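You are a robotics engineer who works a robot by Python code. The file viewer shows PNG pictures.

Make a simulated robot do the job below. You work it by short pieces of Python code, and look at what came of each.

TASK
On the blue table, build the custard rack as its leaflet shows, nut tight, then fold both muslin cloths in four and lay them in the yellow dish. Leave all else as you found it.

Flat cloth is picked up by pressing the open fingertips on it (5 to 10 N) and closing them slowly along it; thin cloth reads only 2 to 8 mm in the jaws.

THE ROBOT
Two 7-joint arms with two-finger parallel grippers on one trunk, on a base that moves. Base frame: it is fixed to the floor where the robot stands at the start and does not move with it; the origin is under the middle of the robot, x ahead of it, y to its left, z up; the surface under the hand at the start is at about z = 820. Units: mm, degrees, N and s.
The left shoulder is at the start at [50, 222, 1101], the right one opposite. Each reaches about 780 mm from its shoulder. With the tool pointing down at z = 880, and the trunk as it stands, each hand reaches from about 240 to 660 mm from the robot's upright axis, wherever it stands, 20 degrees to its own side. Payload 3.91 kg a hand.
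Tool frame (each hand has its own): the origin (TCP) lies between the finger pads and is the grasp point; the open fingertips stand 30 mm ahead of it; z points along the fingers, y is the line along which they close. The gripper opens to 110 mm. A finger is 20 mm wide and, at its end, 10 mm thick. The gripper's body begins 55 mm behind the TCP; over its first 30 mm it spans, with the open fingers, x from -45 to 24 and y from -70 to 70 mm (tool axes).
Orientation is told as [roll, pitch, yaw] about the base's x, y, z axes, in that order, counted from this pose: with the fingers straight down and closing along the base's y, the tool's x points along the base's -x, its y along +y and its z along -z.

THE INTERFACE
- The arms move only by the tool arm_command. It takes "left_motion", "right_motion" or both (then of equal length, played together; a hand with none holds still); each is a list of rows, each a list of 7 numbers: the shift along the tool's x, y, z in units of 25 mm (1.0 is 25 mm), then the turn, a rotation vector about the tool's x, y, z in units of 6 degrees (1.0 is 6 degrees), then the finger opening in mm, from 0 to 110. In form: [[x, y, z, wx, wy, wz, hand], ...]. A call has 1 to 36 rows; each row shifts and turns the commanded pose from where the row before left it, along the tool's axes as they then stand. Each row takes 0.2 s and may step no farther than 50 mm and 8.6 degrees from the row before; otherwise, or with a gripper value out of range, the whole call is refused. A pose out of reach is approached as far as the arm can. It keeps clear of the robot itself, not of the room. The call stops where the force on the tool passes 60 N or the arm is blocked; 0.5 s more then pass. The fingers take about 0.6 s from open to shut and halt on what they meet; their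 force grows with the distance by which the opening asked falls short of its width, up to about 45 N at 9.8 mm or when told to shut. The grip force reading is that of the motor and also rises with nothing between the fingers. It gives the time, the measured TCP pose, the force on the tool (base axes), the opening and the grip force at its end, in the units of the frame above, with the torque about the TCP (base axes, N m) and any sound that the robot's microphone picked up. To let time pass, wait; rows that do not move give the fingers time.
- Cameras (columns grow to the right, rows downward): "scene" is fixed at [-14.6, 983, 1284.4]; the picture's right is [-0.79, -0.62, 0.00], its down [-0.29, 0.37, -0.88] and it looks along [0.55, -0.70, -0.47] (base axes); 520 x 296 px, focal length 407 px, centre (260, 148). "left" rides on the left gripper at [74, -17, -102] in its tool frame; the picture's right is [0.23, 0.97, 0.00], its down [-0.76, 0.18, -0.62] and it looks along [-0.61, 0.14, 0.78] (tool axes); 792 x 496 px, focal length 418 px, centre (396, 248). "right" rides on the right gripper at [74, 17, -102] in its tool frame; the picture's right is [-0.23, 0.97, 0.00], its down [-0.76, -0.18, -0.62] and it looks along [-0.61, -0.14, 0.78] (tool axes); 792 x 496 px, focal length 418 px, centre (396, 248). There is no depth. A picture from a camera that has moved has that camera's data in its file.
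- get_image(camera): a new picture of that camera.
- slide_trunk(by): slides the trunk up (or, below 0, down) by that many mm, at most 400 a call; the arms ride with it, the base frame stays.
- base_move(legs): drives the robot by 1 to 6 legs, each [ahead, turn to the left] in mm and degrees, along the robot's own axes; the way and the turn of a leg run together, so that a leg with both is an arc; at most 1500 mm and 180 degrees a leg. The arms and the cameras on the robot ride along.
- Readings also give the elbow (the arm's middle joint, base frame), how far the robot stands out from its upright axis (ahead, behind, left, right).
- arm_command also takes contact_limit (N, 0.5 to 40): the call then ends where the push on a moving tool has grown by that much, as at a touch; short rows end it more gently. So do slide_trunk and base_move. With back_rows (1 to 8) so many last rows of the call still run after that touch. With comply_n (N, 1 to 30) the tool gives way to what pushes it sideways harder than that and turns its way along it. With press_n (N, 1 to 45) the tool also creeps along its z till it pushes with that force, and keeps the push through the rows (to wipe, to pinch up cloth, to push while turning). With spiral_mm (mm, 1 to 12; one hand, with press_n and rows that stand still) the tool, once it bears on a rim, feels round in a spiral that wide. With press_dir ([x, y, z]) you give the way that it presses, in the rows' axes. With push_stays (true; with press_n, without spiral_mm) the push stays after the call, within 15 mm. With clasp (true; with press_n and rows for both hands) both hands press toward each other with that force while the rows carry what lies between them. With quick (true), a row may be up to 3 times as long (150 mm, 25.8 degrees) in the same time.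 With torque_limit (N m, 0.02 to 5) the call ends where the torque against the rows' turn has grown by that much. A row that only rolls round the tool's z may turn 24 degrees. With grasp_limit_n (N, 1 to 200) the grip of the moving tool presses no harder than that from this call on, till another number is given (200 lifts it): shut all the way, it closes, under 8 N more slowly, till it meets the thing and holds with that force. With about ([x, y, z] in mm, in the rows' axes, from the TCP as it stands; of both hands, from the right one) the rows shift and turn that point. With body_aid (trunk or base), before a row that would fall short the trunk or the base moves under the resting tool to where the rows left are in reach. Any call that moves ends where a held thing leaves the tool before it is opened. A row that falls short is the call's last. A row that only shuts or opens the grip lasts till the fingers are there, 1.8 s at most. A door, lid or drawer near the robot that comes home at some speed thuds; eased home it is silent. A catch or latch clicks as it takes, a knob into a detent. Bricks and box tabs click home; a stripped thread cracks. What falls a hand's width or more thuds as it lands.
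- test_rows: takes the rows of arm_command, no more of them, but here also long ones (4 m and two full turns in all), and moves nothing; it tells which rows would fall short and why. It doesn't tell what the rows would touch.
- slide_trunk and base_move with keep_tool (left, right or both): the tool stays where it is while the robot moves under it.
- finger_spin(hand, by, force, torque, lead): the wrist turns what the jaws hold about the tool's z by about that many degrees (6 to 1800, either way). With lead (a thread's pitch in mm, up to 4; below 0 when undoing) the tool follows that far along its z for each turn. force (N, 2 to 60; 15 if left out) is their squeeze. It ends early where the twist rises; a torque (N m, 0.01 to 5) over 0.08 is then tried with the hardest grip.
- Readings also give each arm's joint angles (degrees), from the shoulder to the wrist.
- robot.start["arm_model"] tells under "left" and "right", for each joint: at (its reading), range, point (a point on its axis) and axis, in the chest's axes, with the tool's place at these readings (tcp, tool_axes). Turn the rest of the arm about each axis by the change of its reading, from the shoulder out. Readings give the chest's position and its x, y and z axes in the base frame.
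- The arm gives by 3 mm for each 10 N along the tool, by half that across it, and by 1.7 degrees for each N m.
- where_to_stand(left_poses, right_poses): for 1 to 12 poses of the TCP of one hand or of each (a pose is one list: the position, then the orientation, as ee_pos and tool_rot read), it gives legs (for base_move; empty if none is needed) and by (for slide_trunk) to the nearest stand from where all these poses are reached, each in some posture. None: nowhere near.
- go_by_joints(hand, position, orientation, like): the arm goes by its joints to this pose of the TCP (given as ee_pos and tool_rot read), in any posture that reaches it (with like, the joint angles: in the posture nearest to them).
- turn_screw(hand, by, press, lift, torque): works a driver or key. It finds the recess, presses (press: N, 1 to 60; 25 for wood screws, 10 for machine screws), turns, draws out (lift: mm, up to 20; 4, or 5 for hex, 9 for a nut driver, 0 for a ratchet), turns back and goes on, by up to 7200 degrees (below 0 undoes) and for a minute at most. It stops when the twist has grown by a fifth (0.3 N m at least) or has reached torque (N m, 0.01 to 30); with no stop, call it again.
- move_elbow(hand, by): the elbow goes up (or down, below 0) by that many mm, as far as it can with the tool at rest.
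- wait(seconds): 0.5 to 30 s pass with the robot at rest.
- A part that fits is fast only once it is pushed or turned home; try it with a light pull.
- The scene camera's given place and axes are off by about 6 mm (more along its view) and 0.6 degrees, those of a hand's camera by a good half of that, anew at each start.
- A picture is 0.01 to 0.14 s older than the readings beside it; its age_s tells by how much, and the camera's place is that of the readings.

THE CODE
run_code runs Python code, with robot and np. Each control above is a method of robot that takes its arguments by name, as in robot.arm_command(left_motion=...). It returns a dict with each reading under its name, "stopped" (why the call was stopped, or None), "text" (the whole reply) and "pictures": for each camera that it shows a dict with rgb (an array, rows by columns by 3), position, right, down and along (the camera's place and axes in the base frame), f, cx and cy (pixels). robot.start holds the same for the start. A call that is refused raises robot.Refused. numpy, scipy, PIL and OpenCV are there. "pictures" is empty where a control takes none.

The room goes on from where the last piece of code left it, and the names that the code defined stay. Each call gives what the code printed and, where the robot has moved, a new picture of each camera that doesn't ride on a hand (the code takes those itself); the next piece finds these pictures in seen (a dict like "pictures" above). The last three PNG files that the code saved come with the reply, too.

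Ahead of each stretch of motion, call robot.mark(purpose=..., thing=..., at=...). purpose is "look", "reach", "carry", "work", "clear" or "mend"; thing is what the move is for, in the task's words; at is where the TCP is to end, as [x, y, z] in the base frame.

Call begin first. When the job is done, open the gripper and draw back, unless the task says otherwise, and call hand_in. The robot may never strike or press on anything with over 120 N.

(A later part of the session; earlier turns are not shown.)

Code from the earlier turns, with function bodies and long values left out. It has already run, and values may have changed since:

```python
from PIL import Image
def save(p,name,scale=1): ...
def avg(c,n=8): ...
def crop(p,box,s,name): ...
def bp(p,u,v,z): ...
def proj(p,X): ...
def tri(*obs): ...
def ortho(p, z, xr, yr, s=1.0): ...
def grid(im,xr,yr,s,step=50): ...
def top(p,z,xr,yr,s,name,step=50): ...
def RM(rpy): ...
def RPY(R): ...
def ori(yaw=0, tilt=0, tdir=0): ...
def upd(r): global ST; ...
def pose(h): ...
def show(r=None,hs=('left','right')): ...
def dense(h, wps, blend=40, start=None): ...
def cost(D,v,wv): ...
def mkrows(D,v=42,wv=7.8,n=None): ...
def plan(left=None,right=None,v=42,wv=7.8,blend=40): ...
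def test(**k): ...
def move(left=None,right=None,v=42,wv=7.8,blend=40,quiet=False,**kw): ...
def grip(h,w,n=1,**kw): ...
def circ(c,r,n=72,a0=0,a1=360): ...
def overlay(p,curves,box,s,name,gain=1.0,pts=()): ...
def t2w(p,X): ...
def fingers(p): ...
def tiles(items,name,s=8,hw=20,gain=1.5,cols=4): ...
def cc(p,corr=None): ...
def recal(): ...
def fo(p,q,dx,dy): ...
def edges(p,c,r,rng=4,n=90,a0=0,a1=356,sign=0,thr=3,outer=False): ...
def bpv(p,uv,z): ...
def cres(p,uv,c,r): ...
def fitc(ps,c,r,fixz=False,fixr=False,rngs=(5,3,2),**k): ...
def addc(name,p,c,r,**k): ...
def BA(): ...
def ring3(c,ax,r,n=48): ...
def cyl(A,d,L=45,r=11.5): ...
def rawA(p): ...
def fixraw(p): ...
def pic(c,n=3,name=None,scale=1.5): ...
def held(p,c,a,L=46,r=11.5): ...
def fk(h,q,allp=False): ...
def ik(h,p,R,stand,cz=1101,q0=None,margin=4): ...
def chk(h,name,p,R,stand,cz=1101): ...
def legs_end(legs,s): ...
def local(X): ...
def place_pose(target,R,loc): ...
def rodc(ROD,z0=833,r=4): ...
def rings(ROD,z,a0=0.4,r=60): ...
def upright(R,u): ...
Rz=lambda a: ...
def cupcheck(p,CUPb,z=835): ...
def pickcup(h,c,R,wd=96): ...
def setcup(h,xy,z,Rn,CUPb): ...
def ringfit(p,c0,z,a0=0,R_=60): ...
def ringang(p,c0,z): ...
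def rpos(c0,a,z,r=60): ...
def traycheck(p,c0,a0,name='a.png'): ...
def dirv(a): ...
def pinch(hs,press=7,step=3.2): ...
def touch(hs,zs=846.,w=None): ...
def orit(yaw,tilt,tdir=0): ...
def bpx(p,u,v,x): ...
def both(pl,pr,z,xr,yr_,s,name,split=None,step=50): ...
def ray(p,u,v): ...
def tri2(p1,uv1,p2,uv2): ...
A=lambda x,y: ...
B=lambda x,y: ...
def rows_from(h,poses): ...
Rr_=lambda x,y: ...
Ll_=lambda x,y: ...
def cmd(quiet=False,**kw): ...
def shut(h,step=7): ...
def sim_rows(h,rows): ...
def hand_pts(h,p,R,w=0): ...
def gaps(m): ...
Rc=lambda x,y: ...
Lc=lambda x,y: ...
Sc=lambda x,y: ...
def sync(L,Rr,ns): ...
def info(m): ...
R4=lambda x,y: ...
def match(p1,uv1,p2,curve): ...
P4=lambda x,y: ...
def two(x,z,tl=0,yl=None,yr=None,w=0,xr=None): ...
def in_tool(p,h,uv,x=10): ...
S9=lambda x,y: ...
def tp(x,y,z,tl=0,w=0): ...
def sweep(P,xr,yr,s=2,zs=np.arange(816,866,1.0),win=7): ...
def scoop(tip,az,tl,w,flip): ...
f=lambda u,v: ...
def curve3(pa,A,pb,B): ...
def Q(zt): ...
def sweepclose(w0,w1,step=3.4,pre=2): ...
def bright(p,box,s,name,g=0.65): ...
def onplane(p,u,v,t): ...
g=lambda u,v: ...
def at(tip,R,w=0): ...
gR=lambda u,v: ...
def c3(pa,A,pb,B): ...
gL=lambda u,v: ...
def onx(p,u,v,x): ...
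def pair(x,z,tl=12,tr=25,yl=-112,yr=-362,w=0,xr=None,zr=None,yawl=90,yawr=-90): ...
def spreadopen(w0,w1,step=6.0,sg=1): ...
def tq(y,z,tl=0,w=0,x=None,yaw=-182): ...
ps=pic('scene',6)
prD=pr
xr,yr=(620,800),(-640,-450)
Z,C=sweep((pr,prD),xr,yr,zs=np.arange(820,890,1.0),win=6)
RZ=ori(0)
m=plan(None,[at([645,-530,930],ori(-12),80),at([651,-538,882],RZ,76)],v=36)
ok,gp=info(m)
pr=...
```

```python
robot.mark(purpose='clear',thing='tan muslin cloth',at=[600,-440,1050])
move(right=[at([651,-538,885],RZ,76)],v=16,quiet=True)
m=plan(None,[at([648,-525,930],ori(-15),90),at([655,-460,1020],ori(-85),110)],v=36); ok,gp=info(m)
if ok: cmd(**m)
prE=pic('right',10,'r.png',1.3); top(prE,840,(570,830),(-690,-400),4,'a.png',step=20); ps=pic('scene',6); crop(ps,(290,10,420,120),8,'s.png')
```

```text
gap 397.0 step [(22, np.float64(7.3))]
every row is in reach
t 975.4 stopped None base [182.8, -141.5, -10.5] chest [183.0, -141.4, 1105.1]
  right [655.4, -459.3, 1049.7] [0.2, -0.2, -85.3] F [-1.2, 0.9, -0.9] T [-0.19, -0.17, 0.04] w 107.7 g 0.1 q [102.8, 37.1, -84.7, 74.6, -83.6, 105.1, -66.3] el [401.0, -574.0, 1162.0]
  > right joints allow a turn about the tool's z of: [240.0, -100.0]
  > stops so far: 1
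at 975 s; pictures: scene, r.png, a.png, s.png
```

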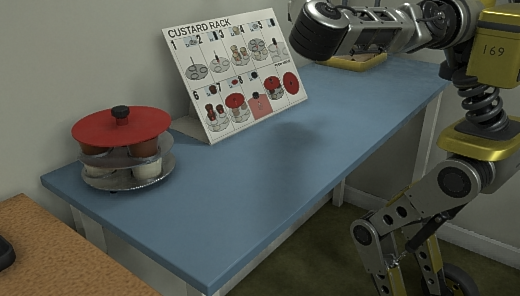

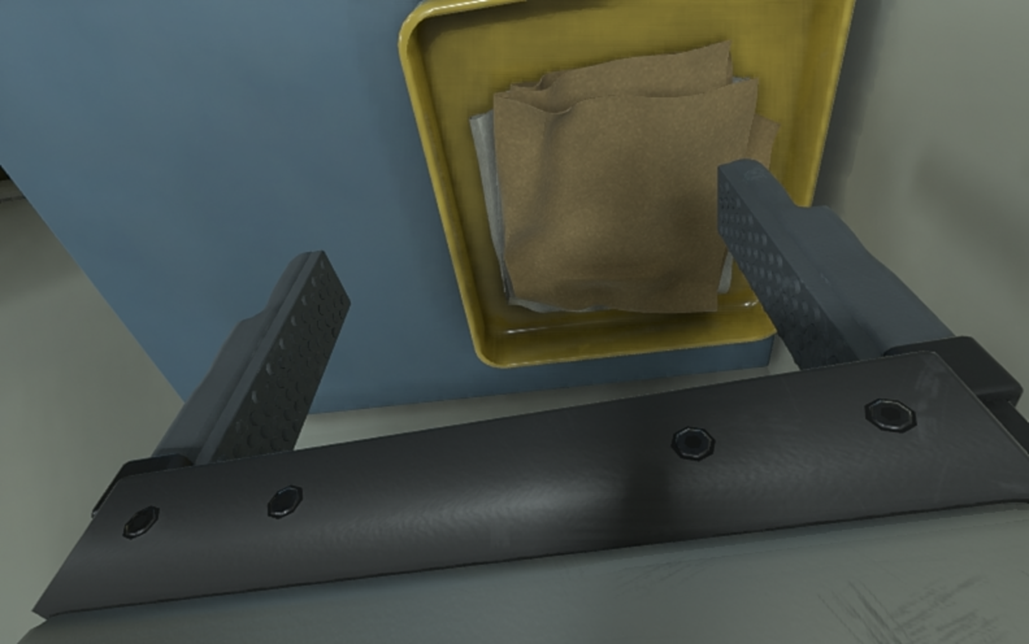

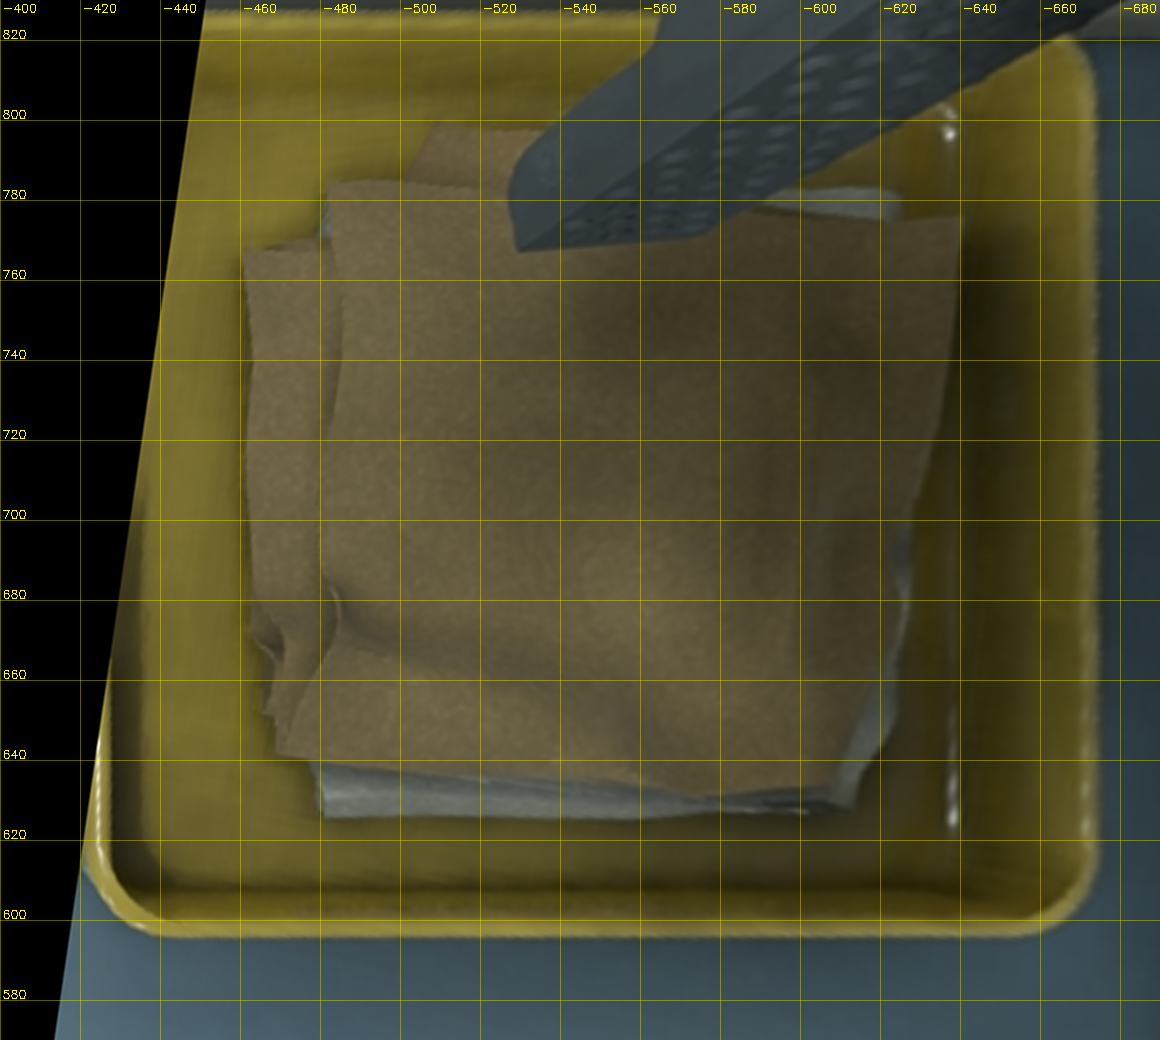

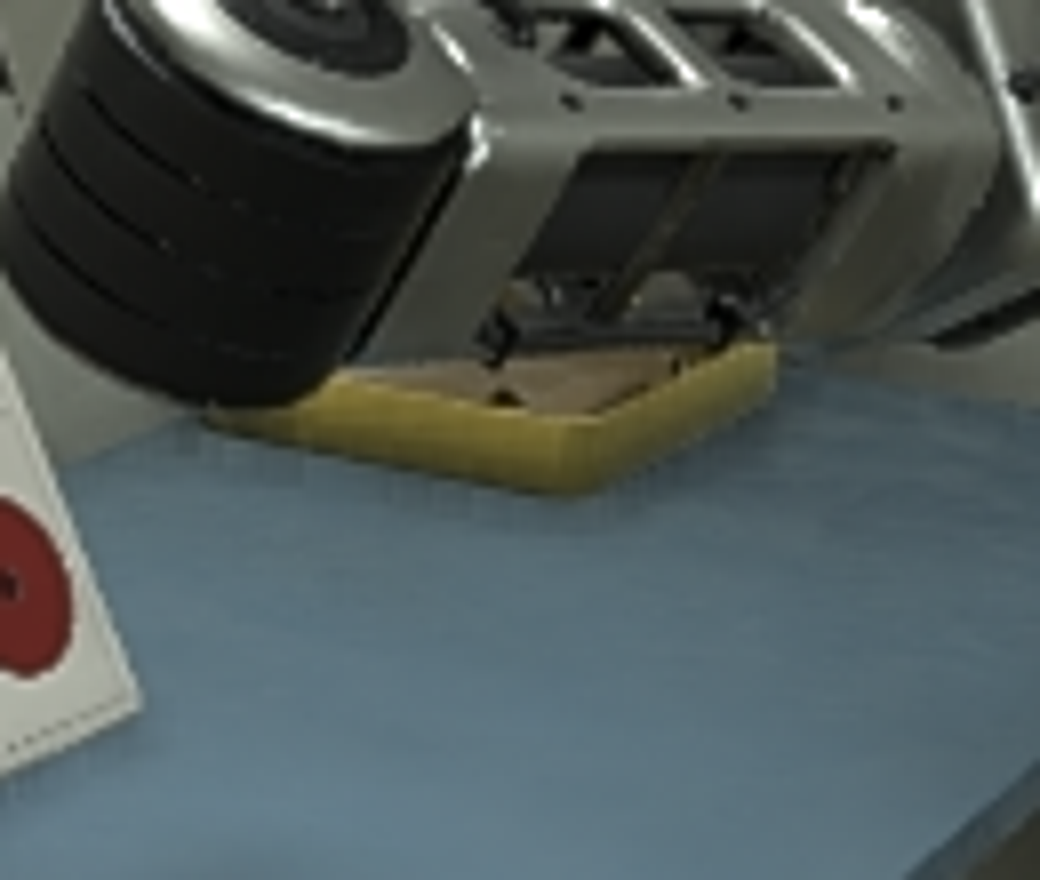

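```python
robot.mark(purpose='clear',thing='tan muslin cloth',at=[530,-400,1060])
m=plan(None,[at([530,-400,1030],ori(-70),110)],v=38); ok,gp=info(m)
if ok: cmd(**m)
pr=pic('right',6,'r.png',1.3)
ps=pic('scene',10)
s0=robot.start['pictures']['scene']['rgb']
Image.fromarray(np.vstack([s0,ps['rgb']])).resize((1040,1184),Image.BICUBIC).save('s.png')
crop(ps,(55,85,195,205),7,'k.png')
```

```text
gap 313.0 step [(38, np.float64(4.1))]
every row is in reach
t 976.9 stopped None base [182.8, -141.5, -10.5] chest [183.0, -141.4, 1102.4]
  right [529.5, -401.0, 1060.1] [0.1, 0.2, -70.0] F [0.6, 1.4, -0.1] T [-0.06, 0.14, 0.03] w 107.7 g 0.1 q [109.5, 49.1, -84.9, 109.8, -70.7, 103.8, -56.7] el [348.0, -613.0, 1174.0]
  > right joints allow a turn about the tool's z of: [250.0, -110.0]
  > stops so far: 1
at 977 s; pictures: scene, r.png, s.png, k.png
```

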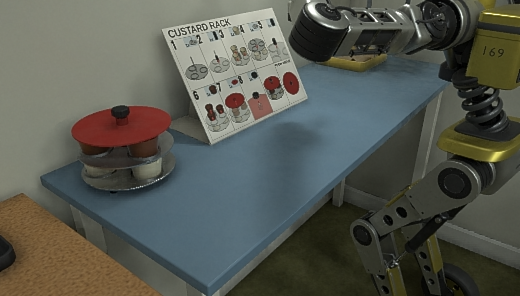

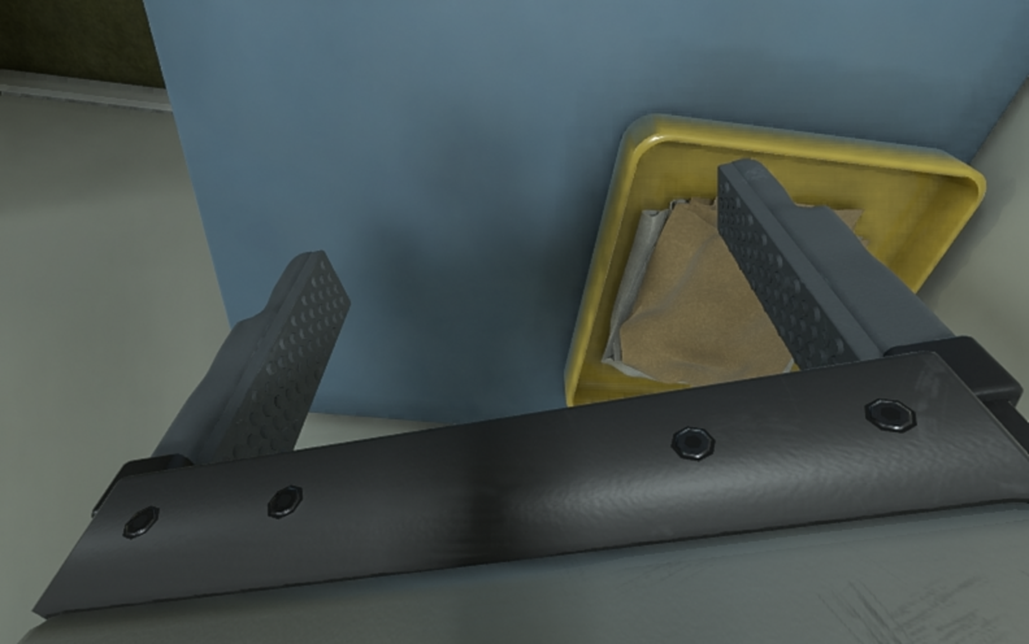

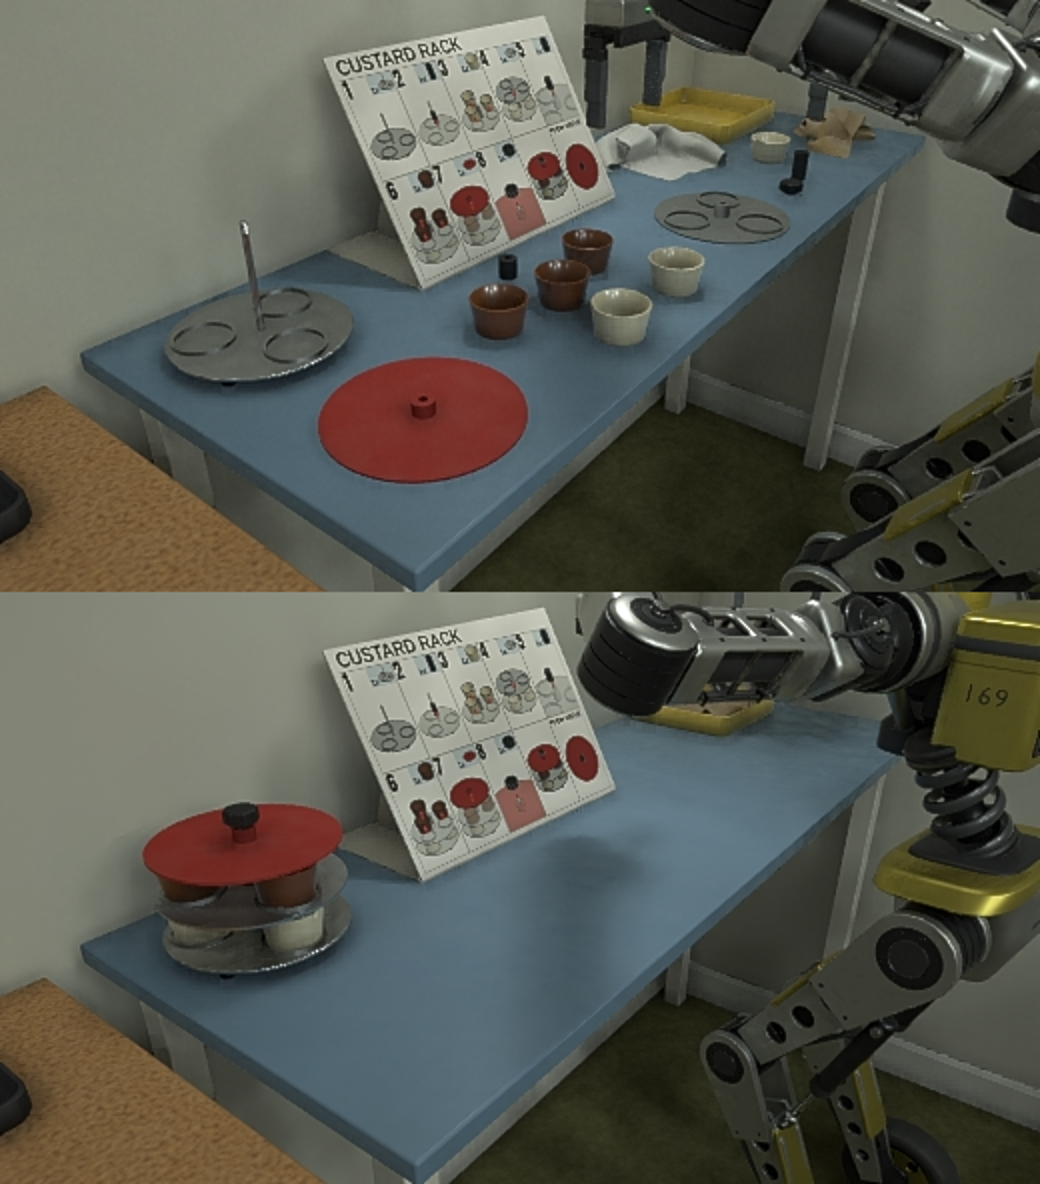

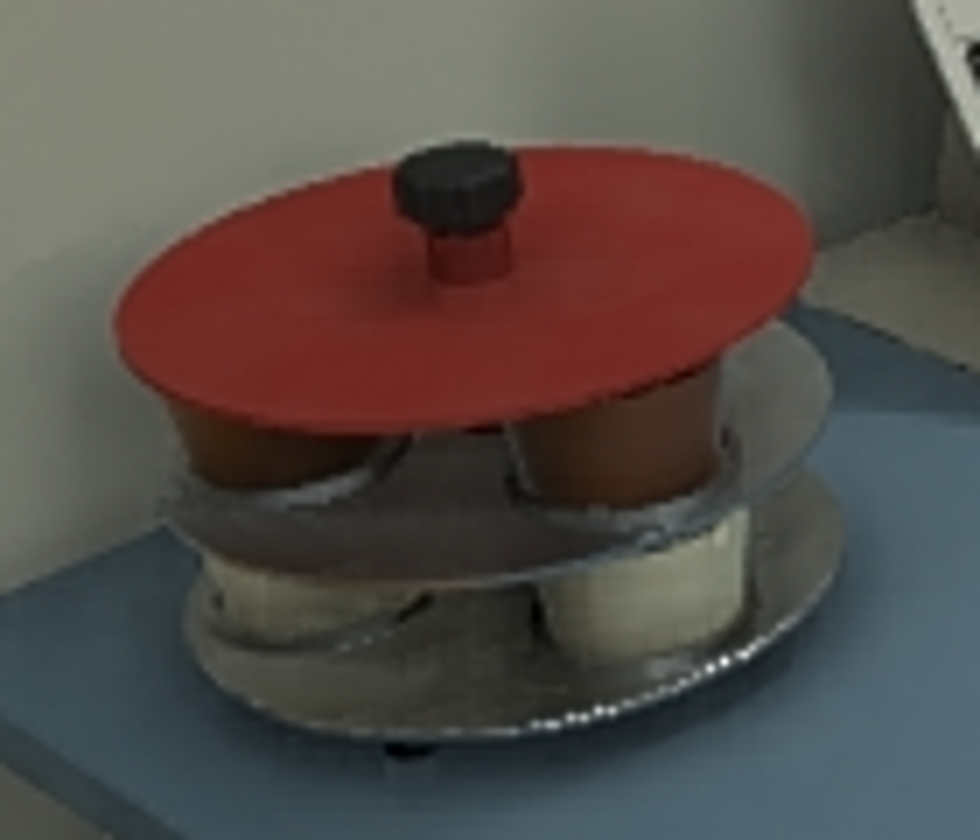

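Request:
hand_in()

```text
Handed in.
```

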